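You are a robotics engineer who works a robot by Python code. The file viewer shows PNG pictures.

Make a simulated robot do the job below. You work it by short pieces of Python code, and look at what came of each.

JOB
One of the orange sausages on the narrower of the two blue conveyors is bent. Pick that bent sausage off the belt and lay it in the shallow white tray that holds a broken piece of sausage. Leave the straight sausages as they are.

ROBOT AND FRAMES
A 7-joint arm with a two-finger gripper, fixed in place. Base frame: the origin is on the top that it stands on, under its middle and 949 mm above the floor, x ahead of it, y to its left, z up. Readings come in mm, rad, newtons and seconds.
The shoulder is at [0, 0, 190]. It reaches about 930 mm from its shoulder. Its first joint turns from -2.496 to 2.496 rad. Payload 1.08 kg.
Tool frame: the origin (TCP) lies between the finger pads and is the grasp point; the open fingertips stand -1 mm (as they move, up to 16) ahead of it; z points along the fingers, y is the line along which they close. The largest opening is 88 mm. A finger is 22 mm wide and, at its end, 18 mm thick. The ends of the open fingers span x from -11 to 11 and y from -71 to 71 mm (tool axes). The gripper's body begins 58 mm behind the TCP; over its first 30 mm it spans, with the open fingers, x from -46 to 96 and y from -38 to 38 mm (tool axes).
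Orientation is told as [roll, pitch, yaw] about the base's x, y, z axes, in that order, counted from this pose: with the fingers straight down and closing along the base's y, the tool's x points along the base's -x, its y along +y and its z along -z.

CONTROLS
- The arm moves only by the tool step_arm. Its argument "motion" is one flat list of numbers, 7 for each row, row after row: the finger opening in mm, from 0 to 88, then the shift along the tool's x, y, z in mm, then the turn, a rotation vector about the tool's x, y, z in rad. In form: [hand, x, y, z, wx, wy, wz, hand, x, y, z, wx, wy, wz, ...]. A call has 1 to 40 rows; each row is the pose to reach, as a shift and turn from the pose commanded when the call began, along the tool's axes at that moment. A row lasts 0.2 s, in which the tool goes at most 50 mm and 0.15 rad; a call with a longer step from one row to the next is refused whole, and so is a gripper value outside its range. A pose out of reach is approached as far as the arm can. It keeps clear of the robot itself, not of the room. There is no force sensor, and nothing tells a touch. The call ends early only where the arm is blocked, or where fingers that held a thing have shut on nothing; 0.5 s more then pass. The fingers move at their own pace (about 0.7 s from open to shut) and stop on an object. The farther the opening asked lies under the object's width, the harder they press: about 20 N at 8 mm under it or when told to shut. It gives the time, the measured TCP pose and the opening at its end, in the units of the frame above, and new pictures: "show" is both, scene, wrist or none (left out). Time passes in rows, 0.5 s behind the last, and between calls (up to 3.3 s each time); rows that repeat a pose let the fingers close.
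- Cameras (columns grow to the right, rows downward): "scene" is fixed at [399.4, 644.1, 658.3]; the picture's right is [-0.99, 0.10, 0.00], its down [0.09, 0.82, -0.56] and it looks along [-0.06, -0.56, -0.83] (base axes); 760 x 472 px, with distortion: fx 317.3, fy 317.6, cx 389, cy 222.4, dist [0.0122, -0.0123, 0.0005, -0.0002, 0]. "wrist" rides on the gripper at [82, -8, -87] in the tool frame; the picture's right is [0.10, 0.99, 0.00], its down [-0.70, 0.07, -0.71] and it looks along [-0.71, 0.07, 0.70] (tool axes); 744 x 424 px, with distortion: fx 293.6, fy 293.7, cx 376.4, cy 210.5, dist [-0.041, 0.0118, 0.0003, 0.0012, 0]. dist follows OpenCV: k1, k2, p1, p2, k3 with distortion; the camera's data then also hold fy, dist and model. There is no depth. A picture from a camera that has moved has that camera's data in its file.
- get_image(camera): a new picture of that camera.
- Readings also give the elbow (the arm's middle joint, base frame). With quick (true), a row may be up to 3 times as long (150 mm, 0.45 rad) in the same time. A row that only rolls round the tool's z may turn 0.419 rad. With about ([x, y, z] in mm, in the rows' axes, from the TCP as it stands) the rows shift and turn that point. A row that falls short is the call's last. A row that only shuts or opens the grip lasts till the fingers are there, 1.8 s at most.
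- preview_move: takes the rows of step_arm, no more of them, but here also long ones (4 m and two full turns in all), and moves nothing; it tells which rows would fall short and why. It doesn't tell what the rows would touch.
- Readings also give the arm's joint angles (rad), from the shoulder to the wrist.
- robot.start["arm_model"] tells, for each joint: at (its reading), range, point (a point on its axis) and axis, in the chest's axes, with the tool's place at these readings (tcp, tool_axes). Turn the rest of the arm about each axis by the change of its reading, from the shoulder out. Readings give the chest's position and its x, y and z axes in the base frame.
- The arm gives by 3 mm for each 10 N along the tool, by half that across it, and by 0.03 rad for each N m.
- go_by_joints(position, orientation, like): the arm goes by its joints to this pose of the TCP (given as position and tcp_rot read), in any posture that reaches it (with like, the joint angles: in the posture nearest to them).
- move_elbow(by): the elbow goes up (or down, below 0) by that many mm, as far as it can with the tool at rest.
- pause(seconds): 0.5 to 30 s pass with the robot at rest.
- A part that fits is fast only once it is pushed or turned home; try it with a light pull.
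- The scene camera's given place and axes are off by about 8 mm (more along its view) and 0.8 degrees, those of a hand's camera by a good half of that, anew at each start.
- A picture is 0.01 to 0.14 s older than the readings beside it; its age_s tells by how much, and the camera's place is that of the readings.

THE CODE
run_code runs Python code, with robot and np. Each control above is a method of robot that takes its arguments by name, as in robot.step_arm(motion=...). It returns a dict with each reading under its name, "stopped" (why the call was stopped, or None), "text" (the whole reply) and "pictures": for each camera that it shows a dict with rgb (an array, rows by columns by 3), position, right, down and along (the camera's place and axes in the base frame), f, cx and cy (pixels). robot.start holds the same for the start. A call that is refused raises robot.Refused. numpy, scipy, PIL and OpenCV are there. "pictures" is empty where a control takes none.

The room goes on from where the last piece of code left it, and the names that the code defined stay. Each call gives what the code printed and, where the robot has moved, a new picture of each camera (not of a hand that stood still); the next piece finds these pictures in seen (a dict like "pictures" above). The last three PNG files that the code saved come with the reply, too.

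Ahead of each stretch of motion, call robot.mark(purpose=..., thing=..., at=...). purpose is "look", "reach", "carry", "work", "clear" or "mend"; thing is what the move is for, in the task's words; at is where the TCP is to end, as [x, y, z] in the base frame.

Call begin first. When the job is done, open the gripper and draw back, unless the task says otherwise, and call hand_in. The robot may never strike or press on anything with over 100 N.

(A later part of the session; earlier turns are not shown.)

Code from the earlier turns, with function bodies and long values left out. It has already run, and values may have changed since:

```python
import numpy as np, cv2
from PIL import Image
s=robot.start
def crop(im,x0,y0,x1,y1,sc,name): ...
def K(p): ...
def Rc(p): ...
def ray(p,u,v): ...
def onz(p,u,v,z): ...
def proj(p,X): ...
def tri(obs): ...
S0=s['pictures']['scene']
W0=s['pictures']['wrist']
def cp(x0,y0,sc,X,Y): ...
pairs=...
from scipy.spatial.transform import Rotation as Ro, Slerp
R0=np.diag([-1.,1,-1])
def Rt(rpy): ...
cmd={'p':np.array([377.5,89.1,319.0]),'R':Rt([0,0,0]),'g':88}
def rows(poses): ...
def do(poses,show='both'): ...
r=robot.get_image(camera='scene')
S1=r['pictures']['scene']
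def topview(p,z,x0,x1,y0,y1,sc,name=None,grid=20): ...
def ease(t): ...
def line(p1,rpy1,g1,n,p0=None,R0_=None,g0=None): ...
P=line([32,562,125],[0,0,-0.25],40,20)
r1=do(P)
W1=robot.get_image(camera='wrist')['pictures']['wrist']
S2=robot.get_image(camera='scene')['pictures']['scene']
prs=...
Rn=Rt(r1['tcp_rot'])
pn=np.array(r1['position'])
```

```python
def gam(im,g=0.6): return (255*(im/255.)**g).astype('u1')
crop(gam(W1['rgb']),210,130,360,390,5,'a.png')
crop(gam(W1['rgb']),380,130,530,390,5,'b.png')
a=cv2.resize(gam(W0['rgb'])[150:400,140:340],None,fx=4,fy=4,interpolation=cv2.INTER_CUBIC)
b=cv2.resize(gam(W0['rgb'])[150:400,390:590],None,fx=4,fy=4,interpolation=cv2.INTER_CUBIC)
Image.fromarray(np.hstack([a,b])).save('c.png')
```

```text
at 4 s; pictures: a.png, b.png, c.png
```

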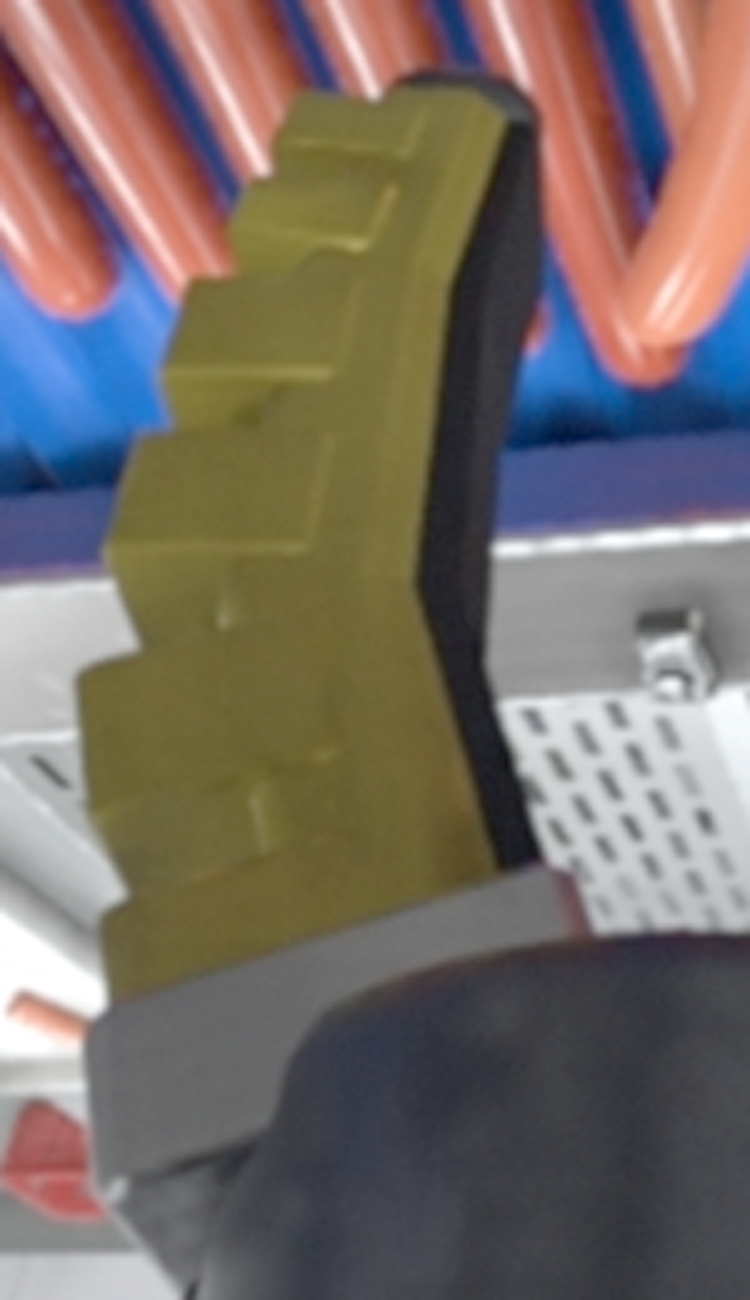

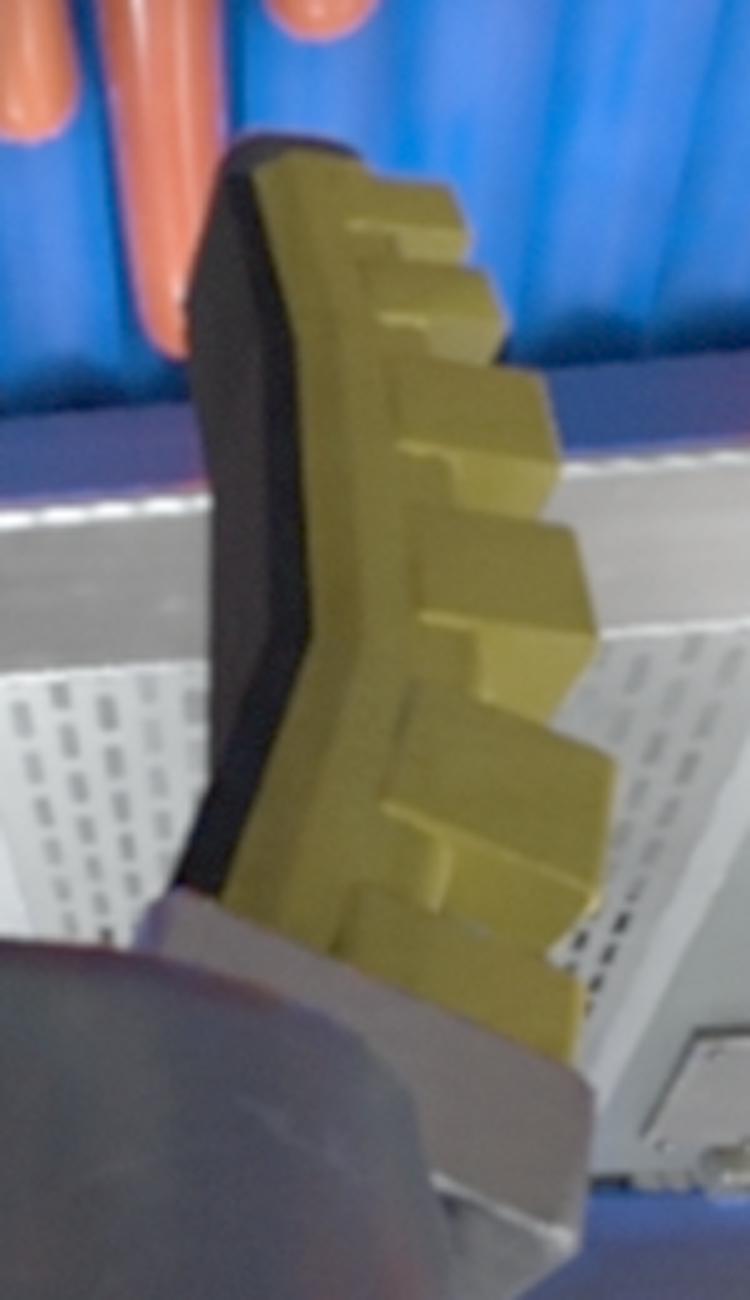

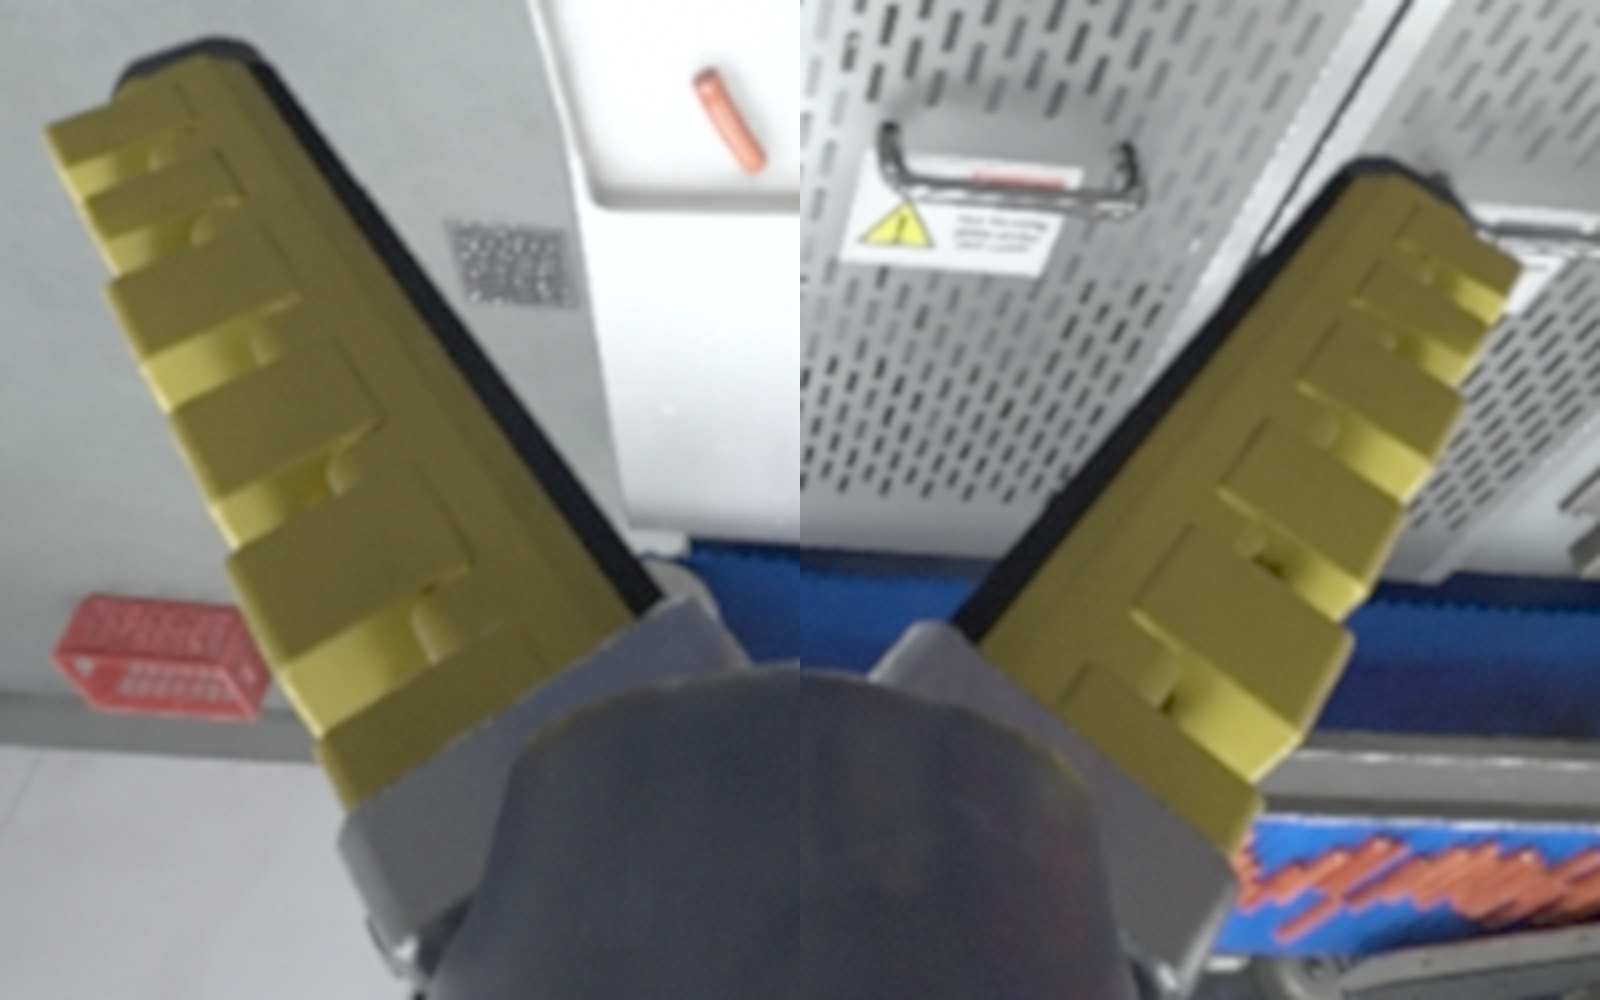

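```python
from scipy.optimize import least_squares
def orth(M): U,_,V=np.linalg.svd(M);return U@V
views={'W0':(W0,np.array(s['position']),Rt(s['tcp_rot'])),'W1':(W1,np.array(r1['position']),Rt(r1['tcp_rot']))}
for k,(W,p,R) in views.items(): print(k,R.T@(W['position']-p),R.T@Rc(W))
tw=np.mean([R.T@(W['position']-p) for W,p,R in views.values()],0);Rw=orth(np.mean([R.T@Rc(W) for W,p,R in views.values()],0))
sym=[(cp(210,130,5,*a),cp(380,130,5,*b)) for a,b in [((298,92),(453,185)),((275,143),(470,232)),((230,230),(507,320)),((192,280),(545,372)),((161,372),(561,460)),((136,436),(575,528)),((104,548),(599,636)),((76,672),(620,760)),((103,915),(586,985)),((416,582),(311,637)),((507,118),(253,172)),((497,872),(220,903))]]
sym+=[(cp(140,150,4,*a),cp(390,150,4,b[0]-800,b[1])) for a,b in [((44,127),(1524,266)),((105,286),(1466,400)),((226,560),(1354,632)),((314,745),(1264,797)),((637,618),(976,645))]]
fs=[('W1',0,(-1,1),cp(590,305,10,268,755)),('W1',0,(-1,-1),cp(590,305,10,142,222)),('W1',10,(-1,1),cp(590,305,10,235,648)),('W1',10,(-1,-1),cp(590,305,10,165,330)),('W0',12,(-1,1),cp(320,0,7,312,648)),('W0',12,(1,1),cp(320,0,7,408,645))]
pts={}
for k,(a,b) in pairs.items(): pts[k]=[('S',cp(200,150,6,*a)),('W0',cp(240,80,6,*b))]
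pts['warn']=[('S',(217,279)),('W0',(414,207))]
for k,(a,b) in prs.items(): pts[k]=[('S',cp(490,290,6,*a)),('W1',cp(200,0,3.5,*b))]
pts['bolt']=[('S',(471,342)),('W1',cp(200,0,3.5,507,915))]
flat=['A-','B-','B+','D+','E-','F+','G+']
bolts=[cp(440,80,5,*q) for q in [(241,273),(270,353),(380,387),(458,338)]]
def mk(p,pos,R):
    q=dict(p);q['position']=pos;q['right'],q['down'],q['along']=R.T;return q
def cams(x):
    c={'S':mk(S0,S0['position']+x[:3],Ro.from_rotvec(x[3:6]).as_matrix()@orth(Rc(S0)))}
    t=tw+x[6:9];R=Ro.from_rotvec(x[9:12]).as_matrix()@Rw
    c['T']=mk(W0,t,R)
    for k,(W,p,Rr) in views.items(): c[k]=mk(W,p+Rr@t,Rr@R)
    return c
def solve():
    names=list(pts);c0=cams(np.zeros(12))
    X0=[tri([(c0[v],*uv) for v,uv in pts[k]])[0] for k in names]
    F0=[]
    for a,b in sym:
        o,d=ray(c0['T'],*b);F0.append(o+d*(11-o[0])/d[0])
    x0=np.r_[np.zeros(12),np.ravel(X0),np.ravel(F0),60,40,0,9]
    n=len(names);m=len(sym)
    def res(x):
        c=cams(x);X=x[12:12+3*n].reshape(-1,3);F=x[12+3*n:12+3*n+3*m].reshape(-1,3);rb,hb,ph,zs=x[-4:]
        r=[x[:3]/6,x[3:6]/0.009,x[6:9]/3,x[9:12]/0.005]
        for i,k in enumerate(names):
            for v,uv in pts[k]: r.append((proj(c[v],X[i])[0]-uv)/(0.5 if v=='S' else 1.0))
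            if k in flat: r.append([(X[i,2]-zs)/0.7])
        r.append(((proj(c['T'],F*[1,-1,1])-[a for a,b in sym])/0.7).ravel());r.append(((proj(c['T'],F)-[b for a,b in sym])/0.7).ravel())
        r.append((F[:,0]-10.5)/1.5)
        for v,i,(sx,sy),uv in fs:
            _,p,R=views[v];r.append((proj(c['S'],p+R@(F[i]*[sx,sy,1]))[0]-uv)/0.8)
        a=ph+np.arange(4)*np.pi/3
        r.append(((proj(c['S'],np.c_[rb*np.cos(a),rb*np.sin(a),np.full(4,hb)])-bolts)/0.8).ravel())
        zt=X[[names.index(k) for k in ('FL','FR','NR','NL')],2];r.append((zt-zt.mean())/1.)
        return np.concatenate(r)
    o=least_squares(res,x0,loss='soft_l1',f_scale=2,x_scale='jac');x=o.x
    sd=np.sqrt(np.diag(np.linalg.pinv(o.jac.T@o.jac)))
    print('cost',o.cost,len(o.fun)-len(x),'cams',x[:12],sd[:12],x[-4:],sd[-4:])
    XX={k:x[12+3*i:15+3*i] for i,k in enumerate(names)}
    for i,k in enumerate(names): print(k,XX[k],sd[12+3*i:15+3*i])
    print(x[12+3*n:12+3*n+3*m].reshape(-1,3))
    print(np.round(o.fun[-24:],1))
    return x,cams(x),XX
x,C,XX=solve()
```

```text
W0 [ 82.213  -9.987 -86.872] [[ 0.104 -0.702 -0.705]
 [ 0.995  0.072  0.075]
 [-0.002 -0.709  0.705]]
W1 [ 80.542  -8.109 -85.857] [[ 0.103 -0.701 -0.706]
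 [ 0.995  0.073  0.072]
 [ 0.    -0.71   0.704]]
cost 17.597915266857367 77 cams [ -1.301  -6.689 -12.003  -0.005  -0.003  -0.003  -2.663   4.236  -2.28
   0.005  -0.     -0.001] [2.117 2.816 3.646 0.004 0.003 0.002 0.757 0.215 3.159 0.001 0.003 0.002] [-60.037  53.779  -3.697   7.538] [1.247 4.275 0.024 3.452]
FL [ 814.179  -82.215 -112.214] [3.267 2.737 5.434]
FR [ 555.221 -105.146 -111.965] [2.176 2.505 5.452]
NR [ 539.009   55.778 -111.776] [1.93  1.889 5.377]
NL [ 798.837   76.443 -111.962] [2.962 2.112 5.386]
tip [ 774.277   16.852 -120.798] [3.336 2.867 6.2  ]
cut [ 713.637  -12.629 -123.437] [3.088 2.889 6.282]
warn [ 817.337  234.461 -134.295] [3.142 2.163 5.821]
A- [-17.844 488.27    7.326] [0.842 0.71  3.505]
B- [-13.833 513.807   7.349] [0.814 0.607 3.511]
B+ [136.322 512.849   7.599] [0.963 0.774 3.47 ]
D+ [ 87.109 563.354   7.55 ] [0.855 0.642 3.476]
E- [ -4.287 588.805   7.799] [0.772 0.55  3.516]
F+ [ 73.934 611.401   7.59 ] [0.823 0.64  3.476]
G+ [ 53.93  638.704   7.557] [0.787 0.684 3.478]
bent+ [112.436 524.243  25.36 ] [0.889 0.721 3.521]
bolt [227.59  498.893  15.145] [1.094 0.897 3.625]
[[ 11.102  40.289   8.464]
 [ 10.732  40.469   2.535]
 [ 10.846  40.719  -8.04 ]
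 [ 11.749  41.317 -14.5  ]
 [ 10.76   40.926 -22.17 ]
 [ 10.047  40.852 -27.304]
 [ 10.216  39.723 -36.128]
 [ 10.598  38.136 -44.876]
 [ 10.846  32.16  -58.134]
 [  9.799  21.84  -36.938]
 [ 10.029  24.084   9.197]
 [  9.692  14.449 -54.158]
 [ 11.293  72.316 -16.198]
 [ 10.457  60.046 -31.692]
 [ 11.235  42.052 -52.974]
 [ 10.268  33.157 -63.337]
 [ 10.056  16.884 -54.464]]
[-0.5  0.3 -0.4  0.1  0.8 -0.5  0.2 -0.6  0.1  0.5 -0.1 -0.1 -0.1  0.8
 -0.3 -0.6  0.3 -0.6  0.3  0.5 -0.2  0.   0.2  0. ]
at 4 s; pictures: none, as the robot has not moved
```

```python
topview(C['W1'],25.5,-60,140,500,610,6,'a.png',10)
topview(C['S'],25.5,-60,140,500,610,6,'b.png',10)
def sideview(cam,rgb,xp,name=None,y0=-80,y1=80,z0=-70,z1=40,sc=7):
    ys=np.arange(y0,y1,1/sc);zs=np.arange(z0,z1,1/sc);Y,Z=np.meshgrid(ys,zs)
    uv=proj(cam,np.c_[np.full(Y.size,xp),Y.ravel(),Z.ravel()]).astype('f4')
    im=cv2.remap(gam(rgb),uv[:,0].reshape(Y.shape),uv[:,1].reshape(Y.shape),cv2.INTER_CUBIC);ov=im.copy()
    for g in range(y0,y1,10):
        c_=int((g-y0)*sc);cv2.line(ov,(c_,0),(c_,9999),(0,255,0));cv2.putText(im,str(g),(c_+2,12),0,.4,(255,0,0))
    for g in range(z0,z1,10):
        c_=int((g-z0)*sc);cv2.line(ov,(0,c_),(9999,c_),(0,255,0));cv2.putText(im,str(g),(2,c_-2),0,.4,(255,0,0))
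    im=cv2.addWeighted(im,.8,ov,.2,0)
    if name: Image.fromarray(im).save(name)
    return im
Image.fromarray(np.vstack([sideview(C['T'],W0['rgb'],10,z0=-60,z1=20),sideview(C['T'],W1['rgb'],10,z0=-60,z1=30)])).save('c.png')
```

```text
at 4 s; pictures: a.png, b.png, c.png
```

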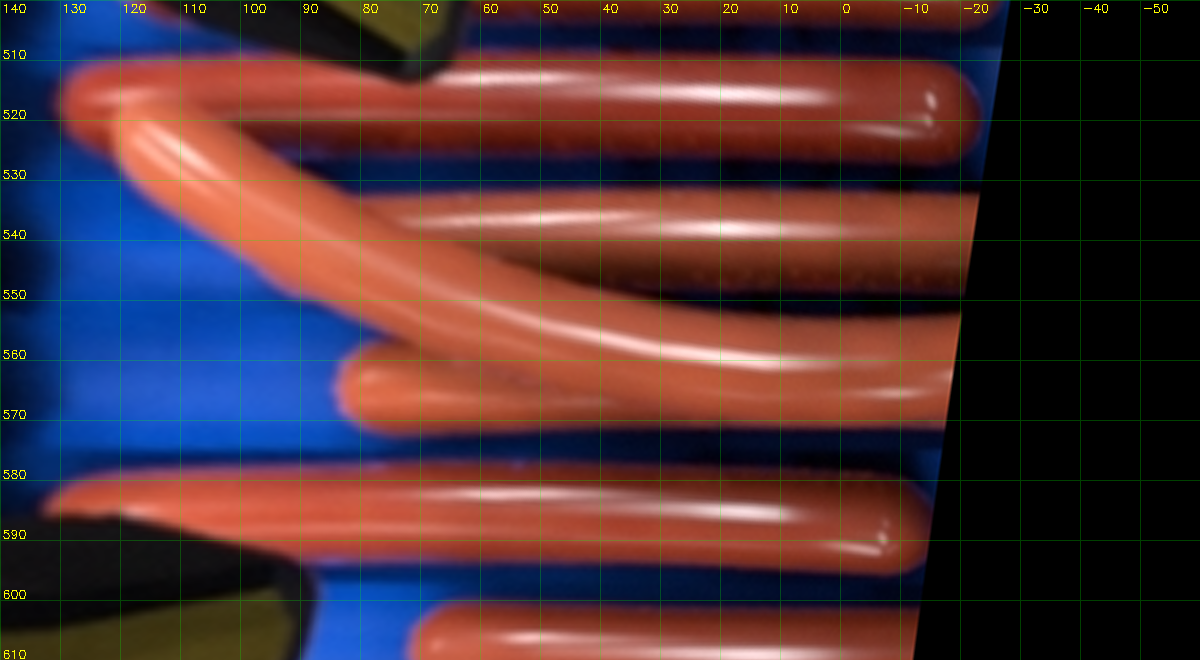

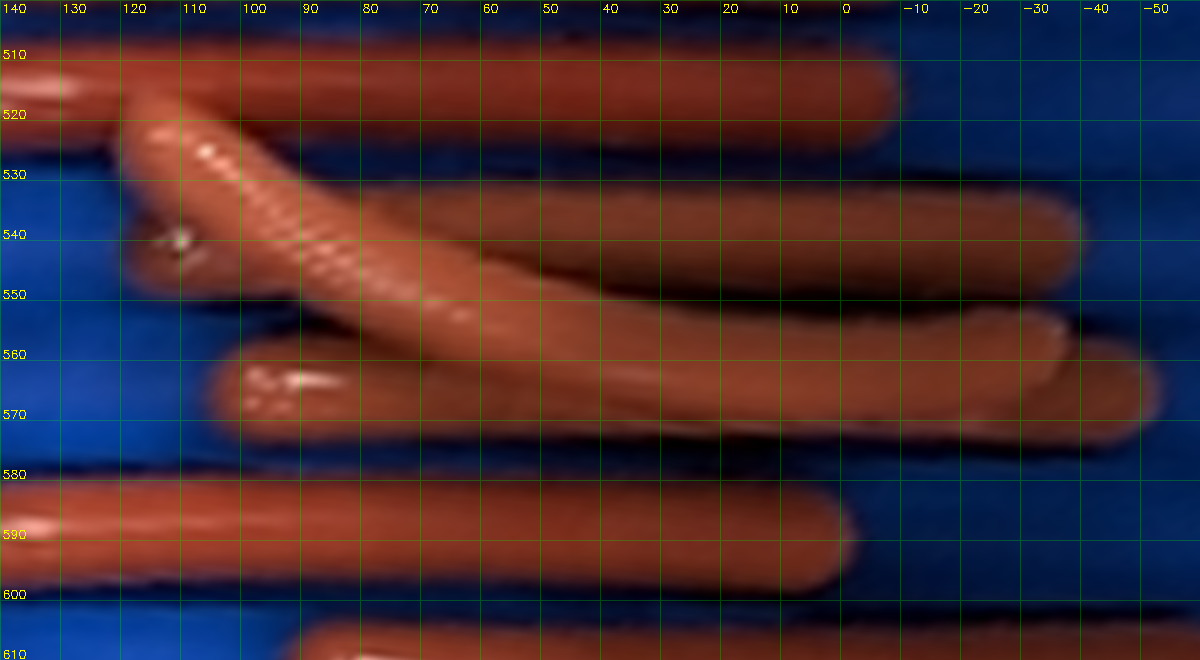

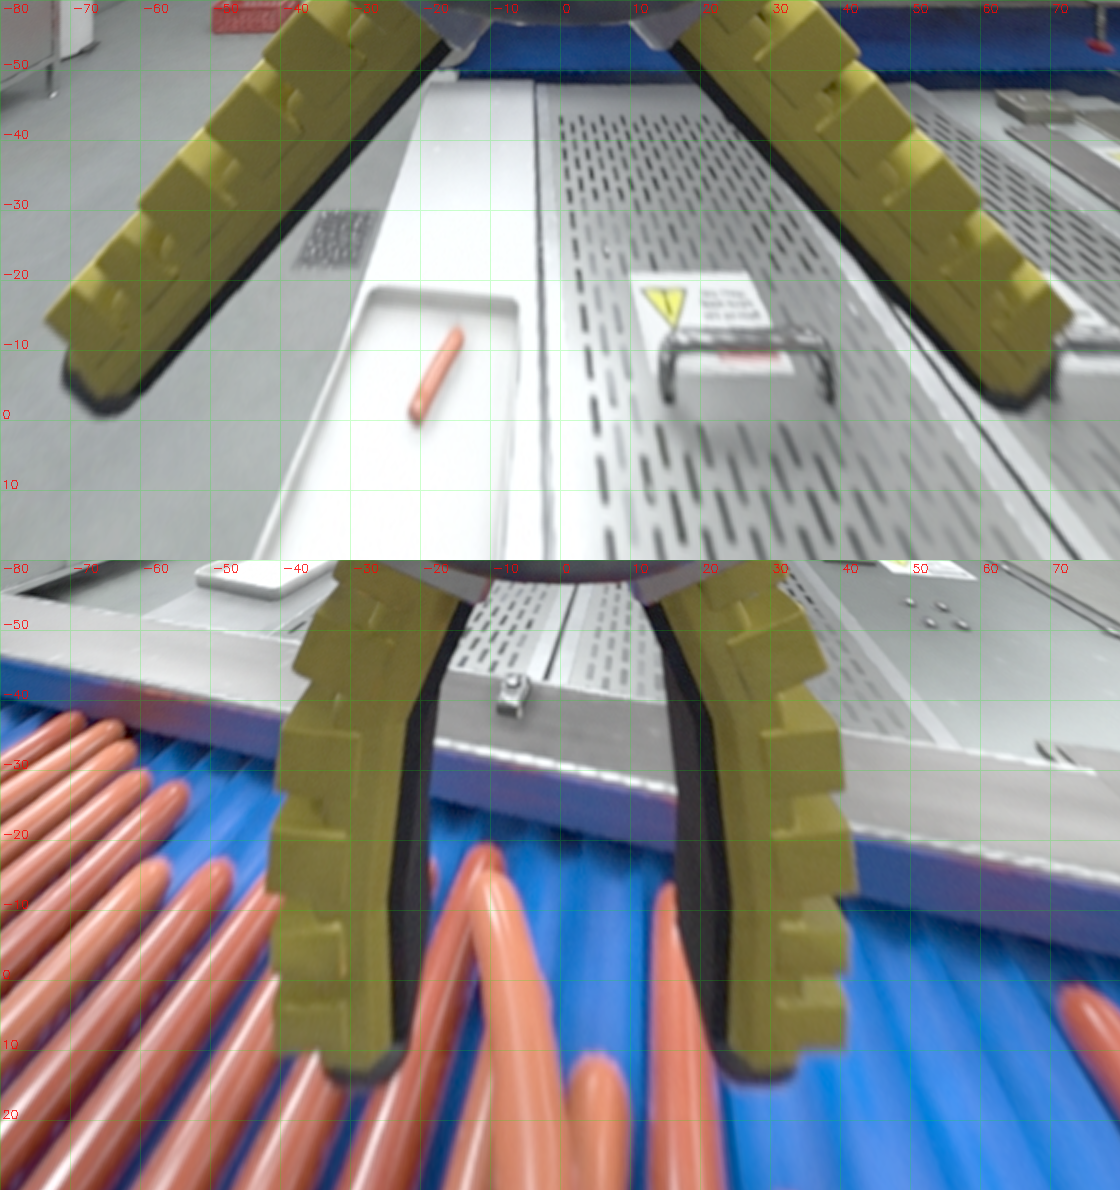

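```python
robot.mark(purpose='reach',thing='bent sausage',at=[45.4,556.5,56])
r2=do(line([45.4,556.5,56],[0,0,-0.243],30,6))
r2b=robot.get_image(camera='wrist');W2=r2b['pictures']['wrist'];S3=robot.get_image(camera='scene')['pictures']['scene']
print(r2['pictures']['wrist']['position'],W2['position'])
views['W2']=(W2,np.array(r2['position']),Rt(r2['tcp_rot']))
for k,(W,p,R) in views.items(): print(k,R.T@(W['position']-p))
C=cams(x)
im=cv2.resize(W2['rgb'][60:330,170:620],None,fx=3.5,fy=3.5,interpolation=cv2.INTER_CUBIC)
Image.fromarray(im).save('a.png')
for k in ('B+','D+','F+','G+','bent+','bolt'): print(k,(proj(C['W2'],XX[k])[0]-[170,60]+.5)*3.5-.5)
crop(S3['rgb'],520,300,680,410,7,'b.png')
sideview(C['T'],W2['rgb'],10,'c.png',z0=-60,z1=40)
```

```text
time: 6.1
position: [45.2, 556.6, 57.2]
tcp_rot: [-0.001, -0.001, -0.247]
grip_width: 32.0
joint angles: [-0.99, 0.503, -0.344, 0.075, 0.038, 0.44, 1.915]
elbow: [63.9, 386.6, 344.9]
joints allow a turn about the tool's z of: [1.222, -4.887]
chest position: [1.1, 0.4, 274.6]
chest axes: [[1.0, 0.0, 0.0], [0.0, 1.0, 0.0], [0.0, 0.0, 1.0]]
[-36.8 569.4 142.6] [-36.8 569.4 142.6]
W0 [ 82.213  -9.987 -86.872]
W1 [ 80.542  -8.109 -85.857]
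W2 [ 82.555  -7.723 -85.475]
B+ [570.239 644.722]
D+ [779.078 448.984]
F+ [1062.225  358.583]
G+ [1260.146  229.405]
bent+ [587.549 635.701]
bolt [600.268 874.637]
at 6 s; pictures: scene, wrist, a.png, b.png, c.png
```

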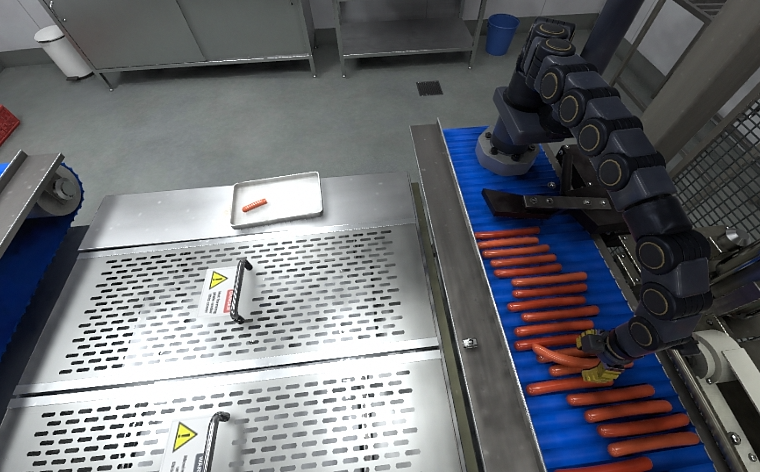

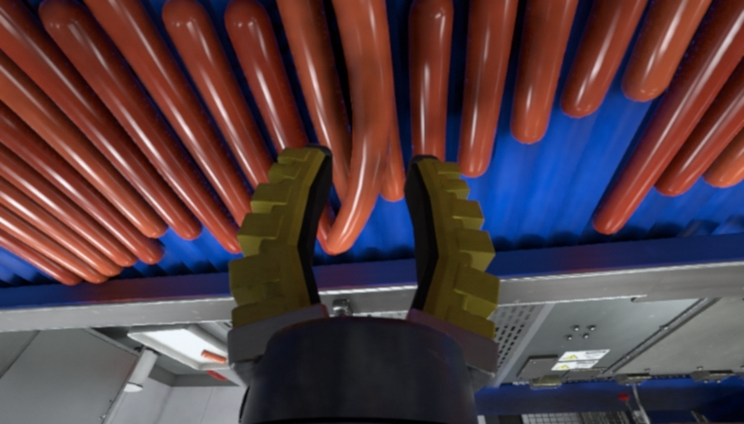

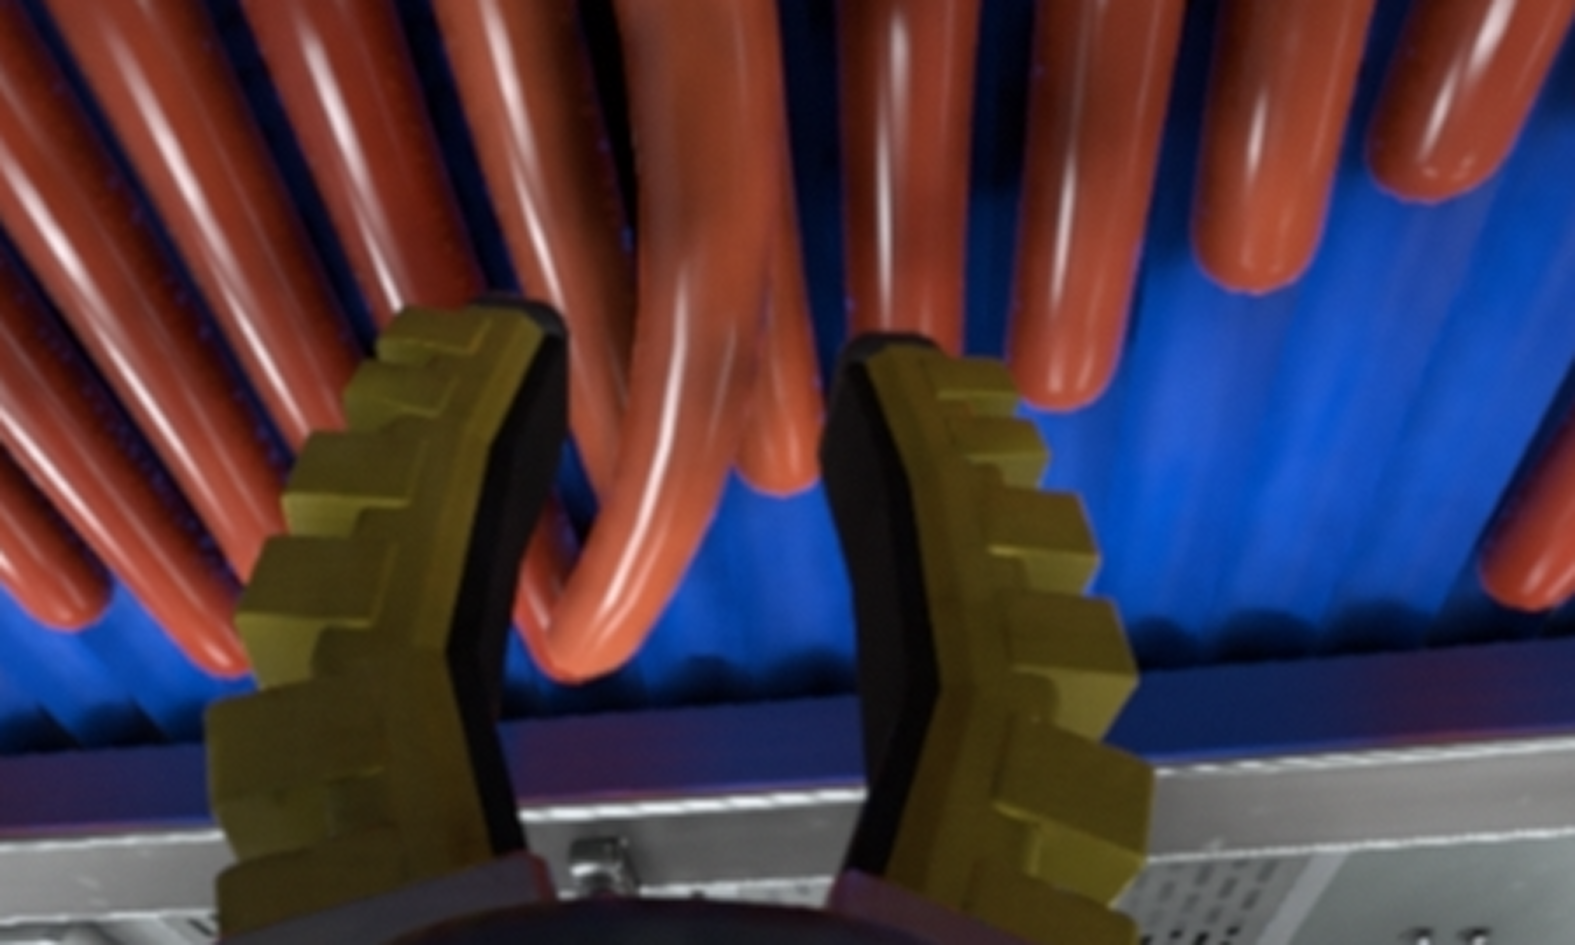

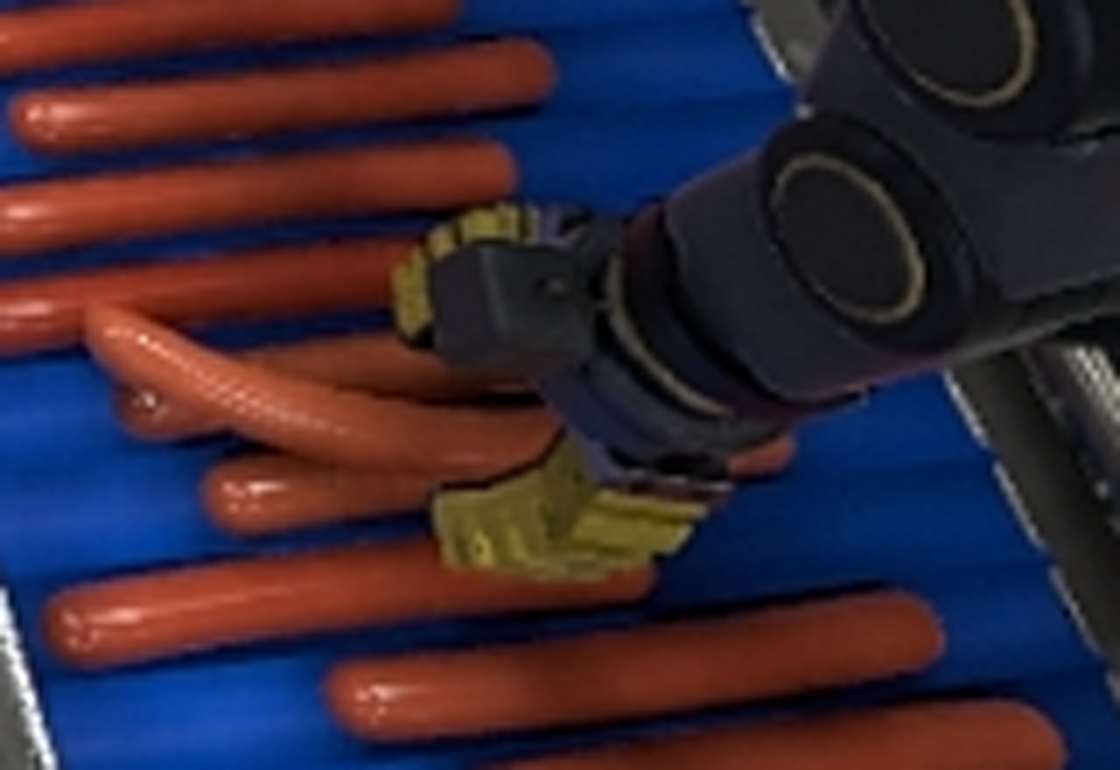

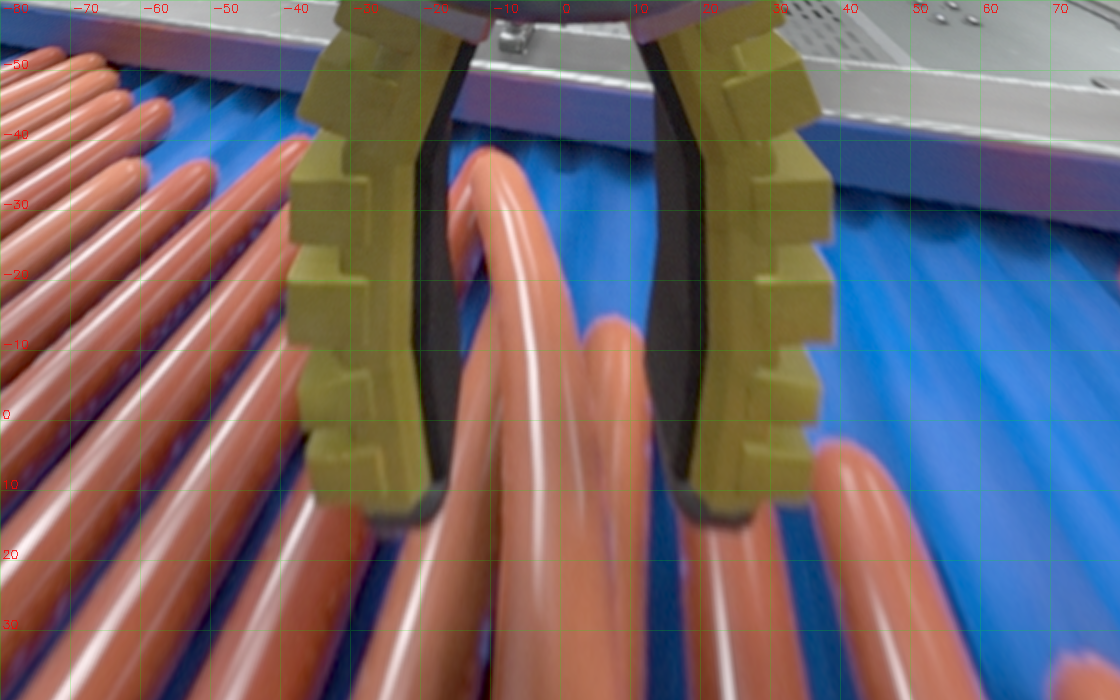

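```python
w2=lambda a,b:cp(170,60,3.5,a,b)
for k,q in {'D+':(781,449),'F+':(1061,360),'G+':(1255,236),'bent+':(592,642)}.items(): pts[k].append(('W2',w2(*q)))
pts['H+']=[('W1',cp(200,0,3.5,1115,268)),('W2',w2(1432,140))]
pts['J+']=[('W1',cp(200,0,3.5,1240,627)),('W2',w2(1528,572))]
pts['Z+']=[('W1',cp(200,0,3.5,80,648)),('W2',w2(66,596)),('S',cp(490,250,4.5,120,198))]
flat+=['H+','J+','Z+']
sym+=[(w2(402,308),w2(1003,362)),(w2(546,328),w2(862,361))]
s3=lambda a,b:cp(520,300,7,a,b)
fs+=[('W2',17,(-1,1),s3(445,563)),('W2',17,(-1,-1),s3(391,270)),('W2',18,(-1,1),s3(433,494)),('W2',18,(-1,-1),s3(408,338))]
cmdp={'W0':[377.5,89.1,319.0],'W1':[32,562,125],'W2':[45.4,556.5,56]}
base={k:(W,(p+np.array(cmdp[k])+W['position']-R@np.array([82,-8,-86.7]))/3,R) for k,(W,p,R) in views.items()}
def solve2():
    names=list(pts);c0=cams(x)
    X0=[tri([(c0[v],*uv) for v,uv in pts[k]])[0] for k in names]
    F0=[]
    for a,b in sym:
        o,d=ray(c0['T'],*b);F0.append(o+d*(11-o[0])/d[0])
    n=len(names);m=len(sym);nv=len(base)
    x0=np.r_[x[:12],np.ravel(X0),np.ravel(F0),np.zeros(6*nv),x[-4:]]
    def res(x):
        dv=x[-4-6*nv:-4].reshape(-1,6)
        for d,(k,(W,p,R)) in zip(dv,base.items()): views[k]=(W,p+d[:3],Ro.from_rotvec(d[3:]).as_matrix()@R)
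        c=cams(x);X=x[12:12+3*n].reshape(-1,3);F=x[12+3*n:12+3*n+3*m].reshape(-1,3);rb,hb,ph,zs=x[-4:]
        r=[x[:3]/7,x[3:6]/0.009,x[6:9]/3,x[9:12]/0.005,(dv/[.6,.6,.6,.002,.002,.002]).ravel()]
        for i,k in enumerate(names):
            for v,uv in pts[k]: r.append((proj(c[v],X[i])[0]-uv)/(0.5 if v=='S' else 1.0))
            if k in flat: r.append([(X[i,2]-zs)/0.7])
        r.append(((proj(c['T'],F*[1,-1,1])-[a for a,b in sym])/0.7).ravel());r.append(((proj(c['T'],F)-[b for a,b in sym])/0.7).ravel())
        r.append((F[:,0]-10.5)/1.0)
        r.append([(F[12,1]-72)/1.0,(F[12,2]+15.8)/1.0])
        a=ph+np.arange(4)*np.pi/3
        r.append(((proj(c['S'],np.c_[rb*np.cos(a),rb*np.sin(a),np.full(4,hb)])-bolts)/0.8).ravel())
        zt=X[[names.index(k) for k in ('FL','FR','NR','NL')],2];r.append((zt-zt.mean())/1.)
        for v,i,(sx,sy),uv in fs:
            _,p,R=views[v];r.append((proj(c['S'],p+R@(F[i]*[sx,sy,1]))[0]-uv)/0.6)
        return np.concatenate(r)
    o=least_squares(res,x0,loss='soft_l1',f_scale=2,x_scale='jac');y=o.x;res(y)
    sd=np.sqrt(np.diag(np.linalg.pinv(o.jac.T@o.jac)))
    print('cost',o.cost,len(o.fun)-len(y),'cams',y[:12],sd[:12],y[-4:],sd[-4:])
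    XX={k:y[12+3*i:15+3*i] for i,k in enumerate(names)}
    for i,k in enumerate(names): print(k,XX[k],sd[12+3*i:15+3*i])
    print(y[12+3*n:12+3*n+3*m].reshape(-1,3)[[0,10,12,17,18]])
    print(np.round(o.fun[-20:],1));print({k:v[1] for k,v in views.items()})
    return y,cams(y),XX
x2,C,XX=solve2()
zb=XX['bent+'][2]
topview(C['W2'],zb,-60,140,500,610,6,'a.png',10)
topview(C['S'],zb,-60,140,500,610,6,'b.png',10)
sideview(C['T'],W2['rgb'],10,'c.png',z0=-30,z1=30,y0=-50,y1=50,sc=10)
```

```text
cost 24.149503546531463 107 cams [ -1.123  -7.435 -12.367  -0.005  -0.004  -0.004  -2.629   4.267  -1.942
   0.005  -0.001  -0.001] [2.091 2.683 1.836 0.004 0.003 0.002 0.549 0.195 1.14  0.001 0.003 0.002] [-60.031  52.527  -3.7     6.409] [1.249 2.724 0.025 1.412]
FL [ 814.585  -83.345 -112.444] [3.465 3.161 4.108]
FR [ 555.475 -105.932 -112.245] [2.259 2.916 4.116]
NR [ 539.399   55.028 -112.07 ] [2.003 2.193 4.038]
NL [ 799.419   75.351 -112.193] [3.146 2.439 4.061]
tip [ 774.614   15.968 -120.725] [3.509 3.187 5.158]
cut [ 713.997  -13.511 -123.54 ] [3.223 3.216 5.201]
warn [ 817.971  233.5   -134.139] [3.37  2.326 4.933]
A- [-16.906 488.184   6.248] [0.824 0.796 1.531]
B- [-12.879 513.745   6.26 ] [0.804 0.726 1.534]
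B+ [137.311 512.698   6.553] [0.965 0.868 1.512]
D+ [ 87.898 563.393   6.309] [0.796 0.641 1.475]
E- [ -3.284 588.808   6.681] [0.785 0.709 1.544]
F+ [ 74.772 611.373   6.371] [0.764 0.674 1.476]
G+ [ 55.058 638.559   6.446] [0.726 0.737 1.481]
bent+ [113.584 524.408  24.955] [0.862 0.686 1.525]
bolt [228.522 498.682  14.444] [1.068 0.98  1.977]
H+ [ 42.947 660.48    6.288] [0.817 0.974 1.571]
J+ [140.581 710.557   6.436] [1.432 1.35  1.567]
Z+ [106.376 410.553   6.502] [0.86  0.947 1.461]
[[ 11.009  40.316   8.857]
 [ 10.122  24.054   9.421]
 [ 11.204  72.407 -15.786]
 [ 10.993  34.717  10.271]
 [ 10.17   18.27    9.623]]
[-0.5  0.5 -0.5  0.1  1.1 -0.7  0.3 -0.9  0.2  0.5 -0.1 -0.4 -0.2  0.5
 -0.2  0.7  0.6 -0.4 -0.3  0.1]
{'W0': array([377.63 ,  88.54 , 319.166]), 'W1': array([ 31.903, 562.376, 123.517]), 'W2': array([ 44.882, 556.558,  56.963])}
at 6 s; pictures: a.png, b.png, c.png
```

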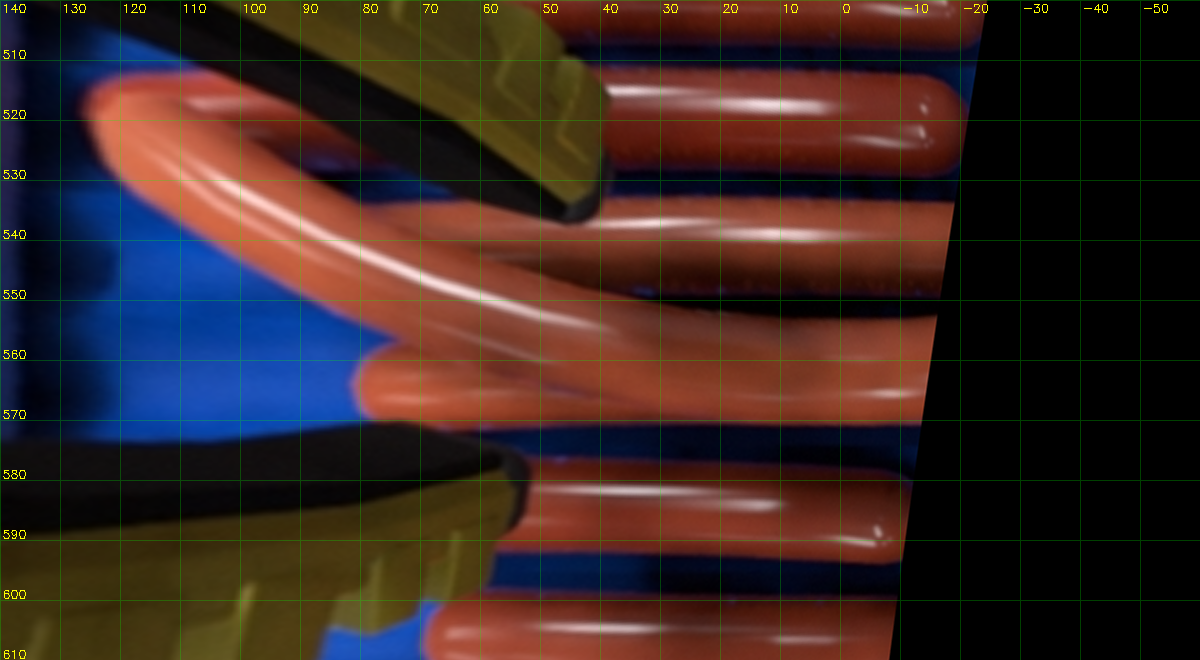

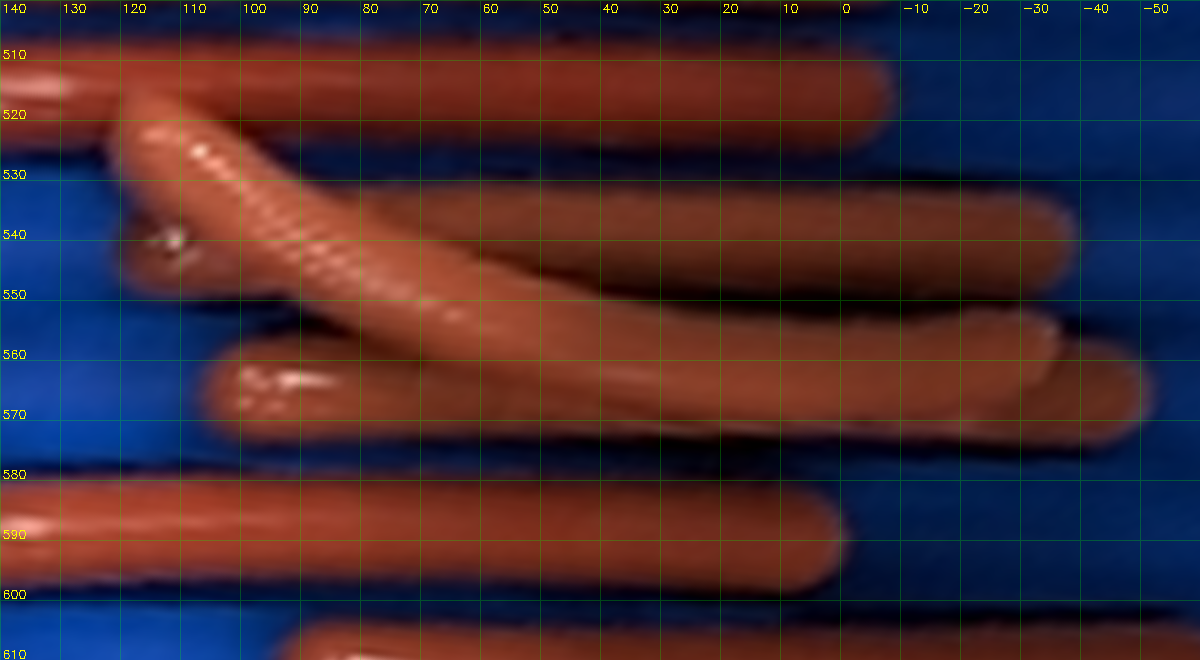

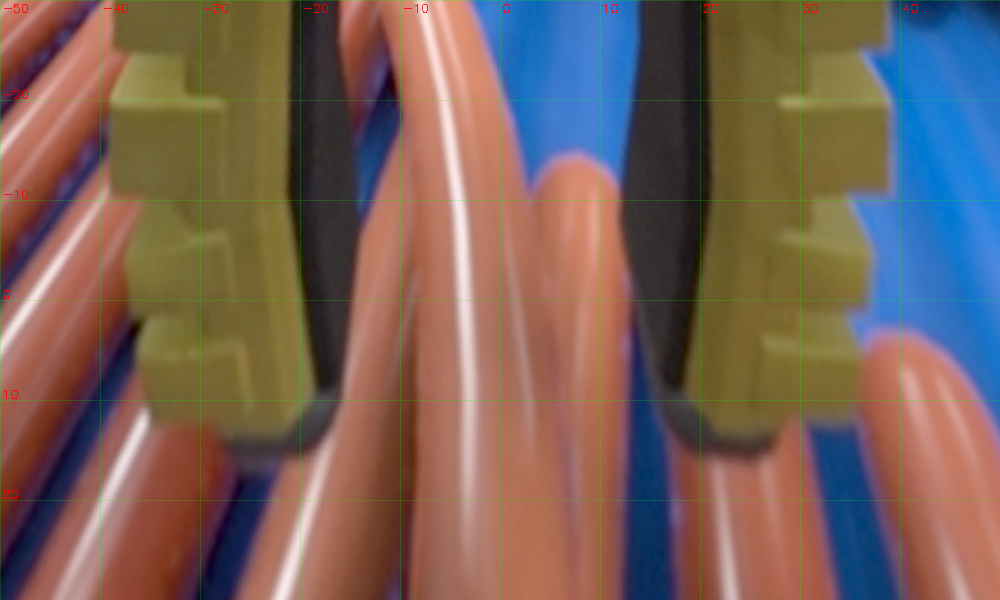

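```python
robot.mark(purpose='reach',thing='bent sausage',at=[46,556.4,31.3])
r3=do(line([46,556.4,31.3],[0,0,-0.243],30,4))
W3=r3['pictures']['wrist'];print(W3['position'])
crop(W3['rgb'],220,40,520,300,4,'a.png')
crop(r3['pictures']['scene']['rgb'],520,300,680,410,7,'b.png')
```

```text
time: 7.3
position: [45.7, 556.5, 31.7]
tcp_rot: [-0.001, -0.001, -0.247]
grip_width: 32.0
joint angles: [-1.005, 0.524, -0.332, 0.073, -0.002, 0.426, 1.918]
elbow: [61.0, 387.6, 327.1]
joints allow a turn about the tool's z of: [1.222, -4.887]
chest position: [1.1, 0.4, 274.6]
chest axes: [[1.0, 0.0, 0.0], [0.0, 1.0, 0.0], [0.0, 0.0, 1.0]]
[-35.2 568.  117.2]
at 7 s; pictures: scene, wrist, a.png, b.png
```

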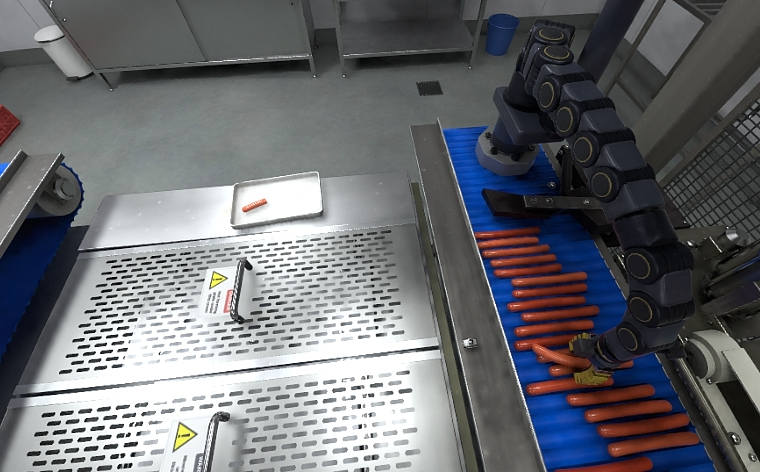

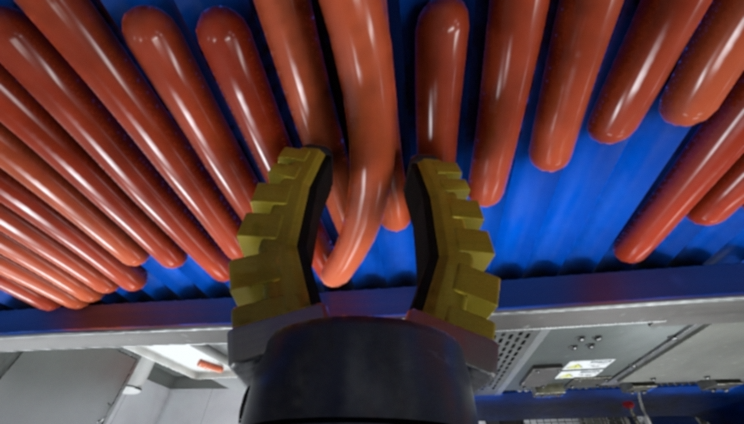

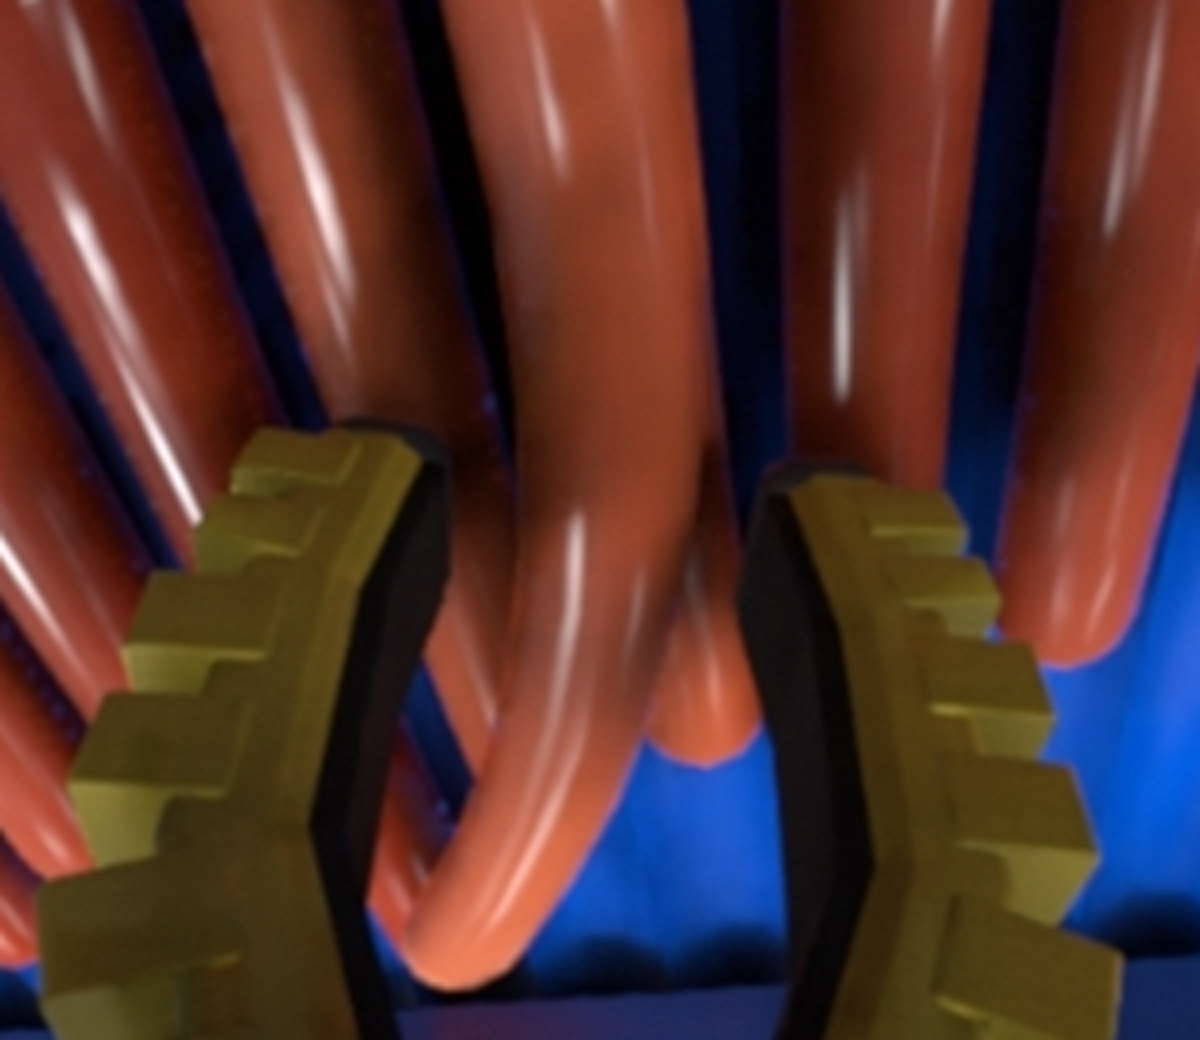

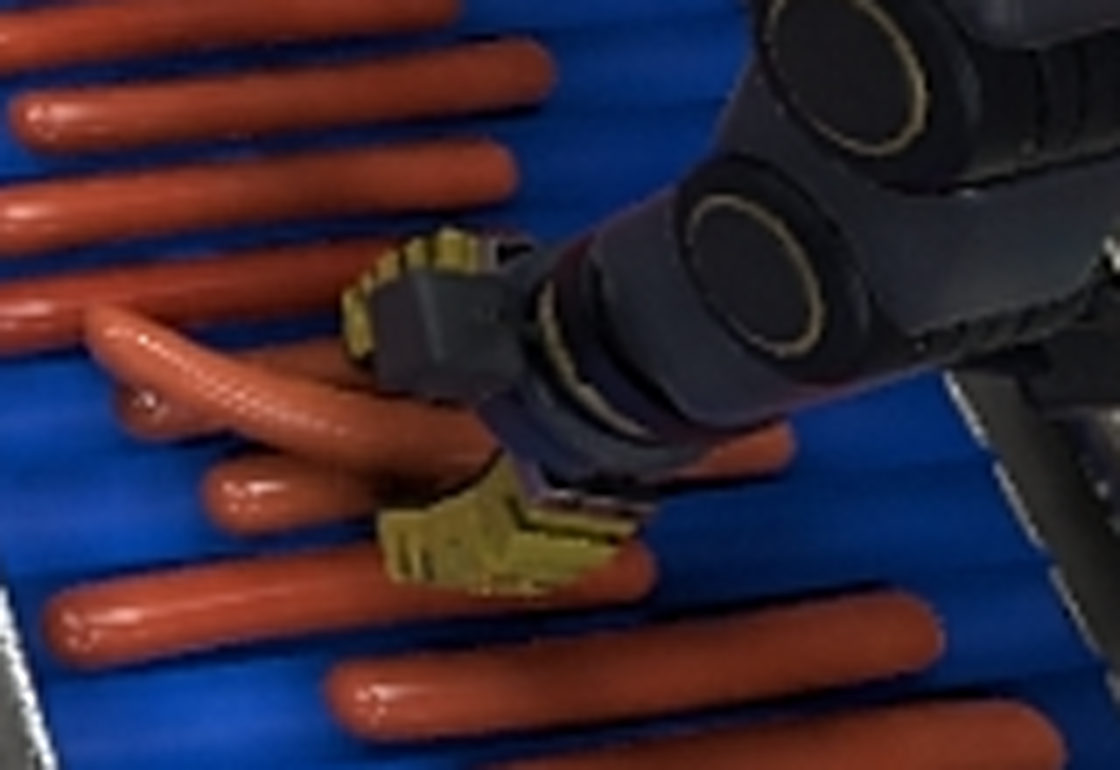

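```python
r4=do([(12,cmd['p'],cmd['R'])])
W4=r4['pictures']['wrist']
crop(W4['rgb'],220,40,520,300,4,'a.png')
crop(r4['pictures']['scene']['rgb'],520,300,680,410,7,'b.png')
topview(C['W0'],-113,500,860,-140,110,3.2,'c.png',20)
```

```text
time: 8.2
position: [45.8, 556.5, 31.9]
tcp_rot: [-0.002, -0.002, -0.24]
grip_width: 15.7
joint angles: [-1.004, 0.525, -0.333, 0.073, -0.003, 0.428, 1.909]
elbow: [62.7, 389.2, 326.0]
joints allow a turn about the tool's z of: [1.222, -4.887]
chest position: [1.1, 0.4, 274.6]
chest axes: [[1.0, 0.0, 0.0], [0.0, 1.0, 0.0], [0.0, 0.0, 1.0]]
at 8 s; pictures: scene, wrist, a.png, b.png, c.png
```

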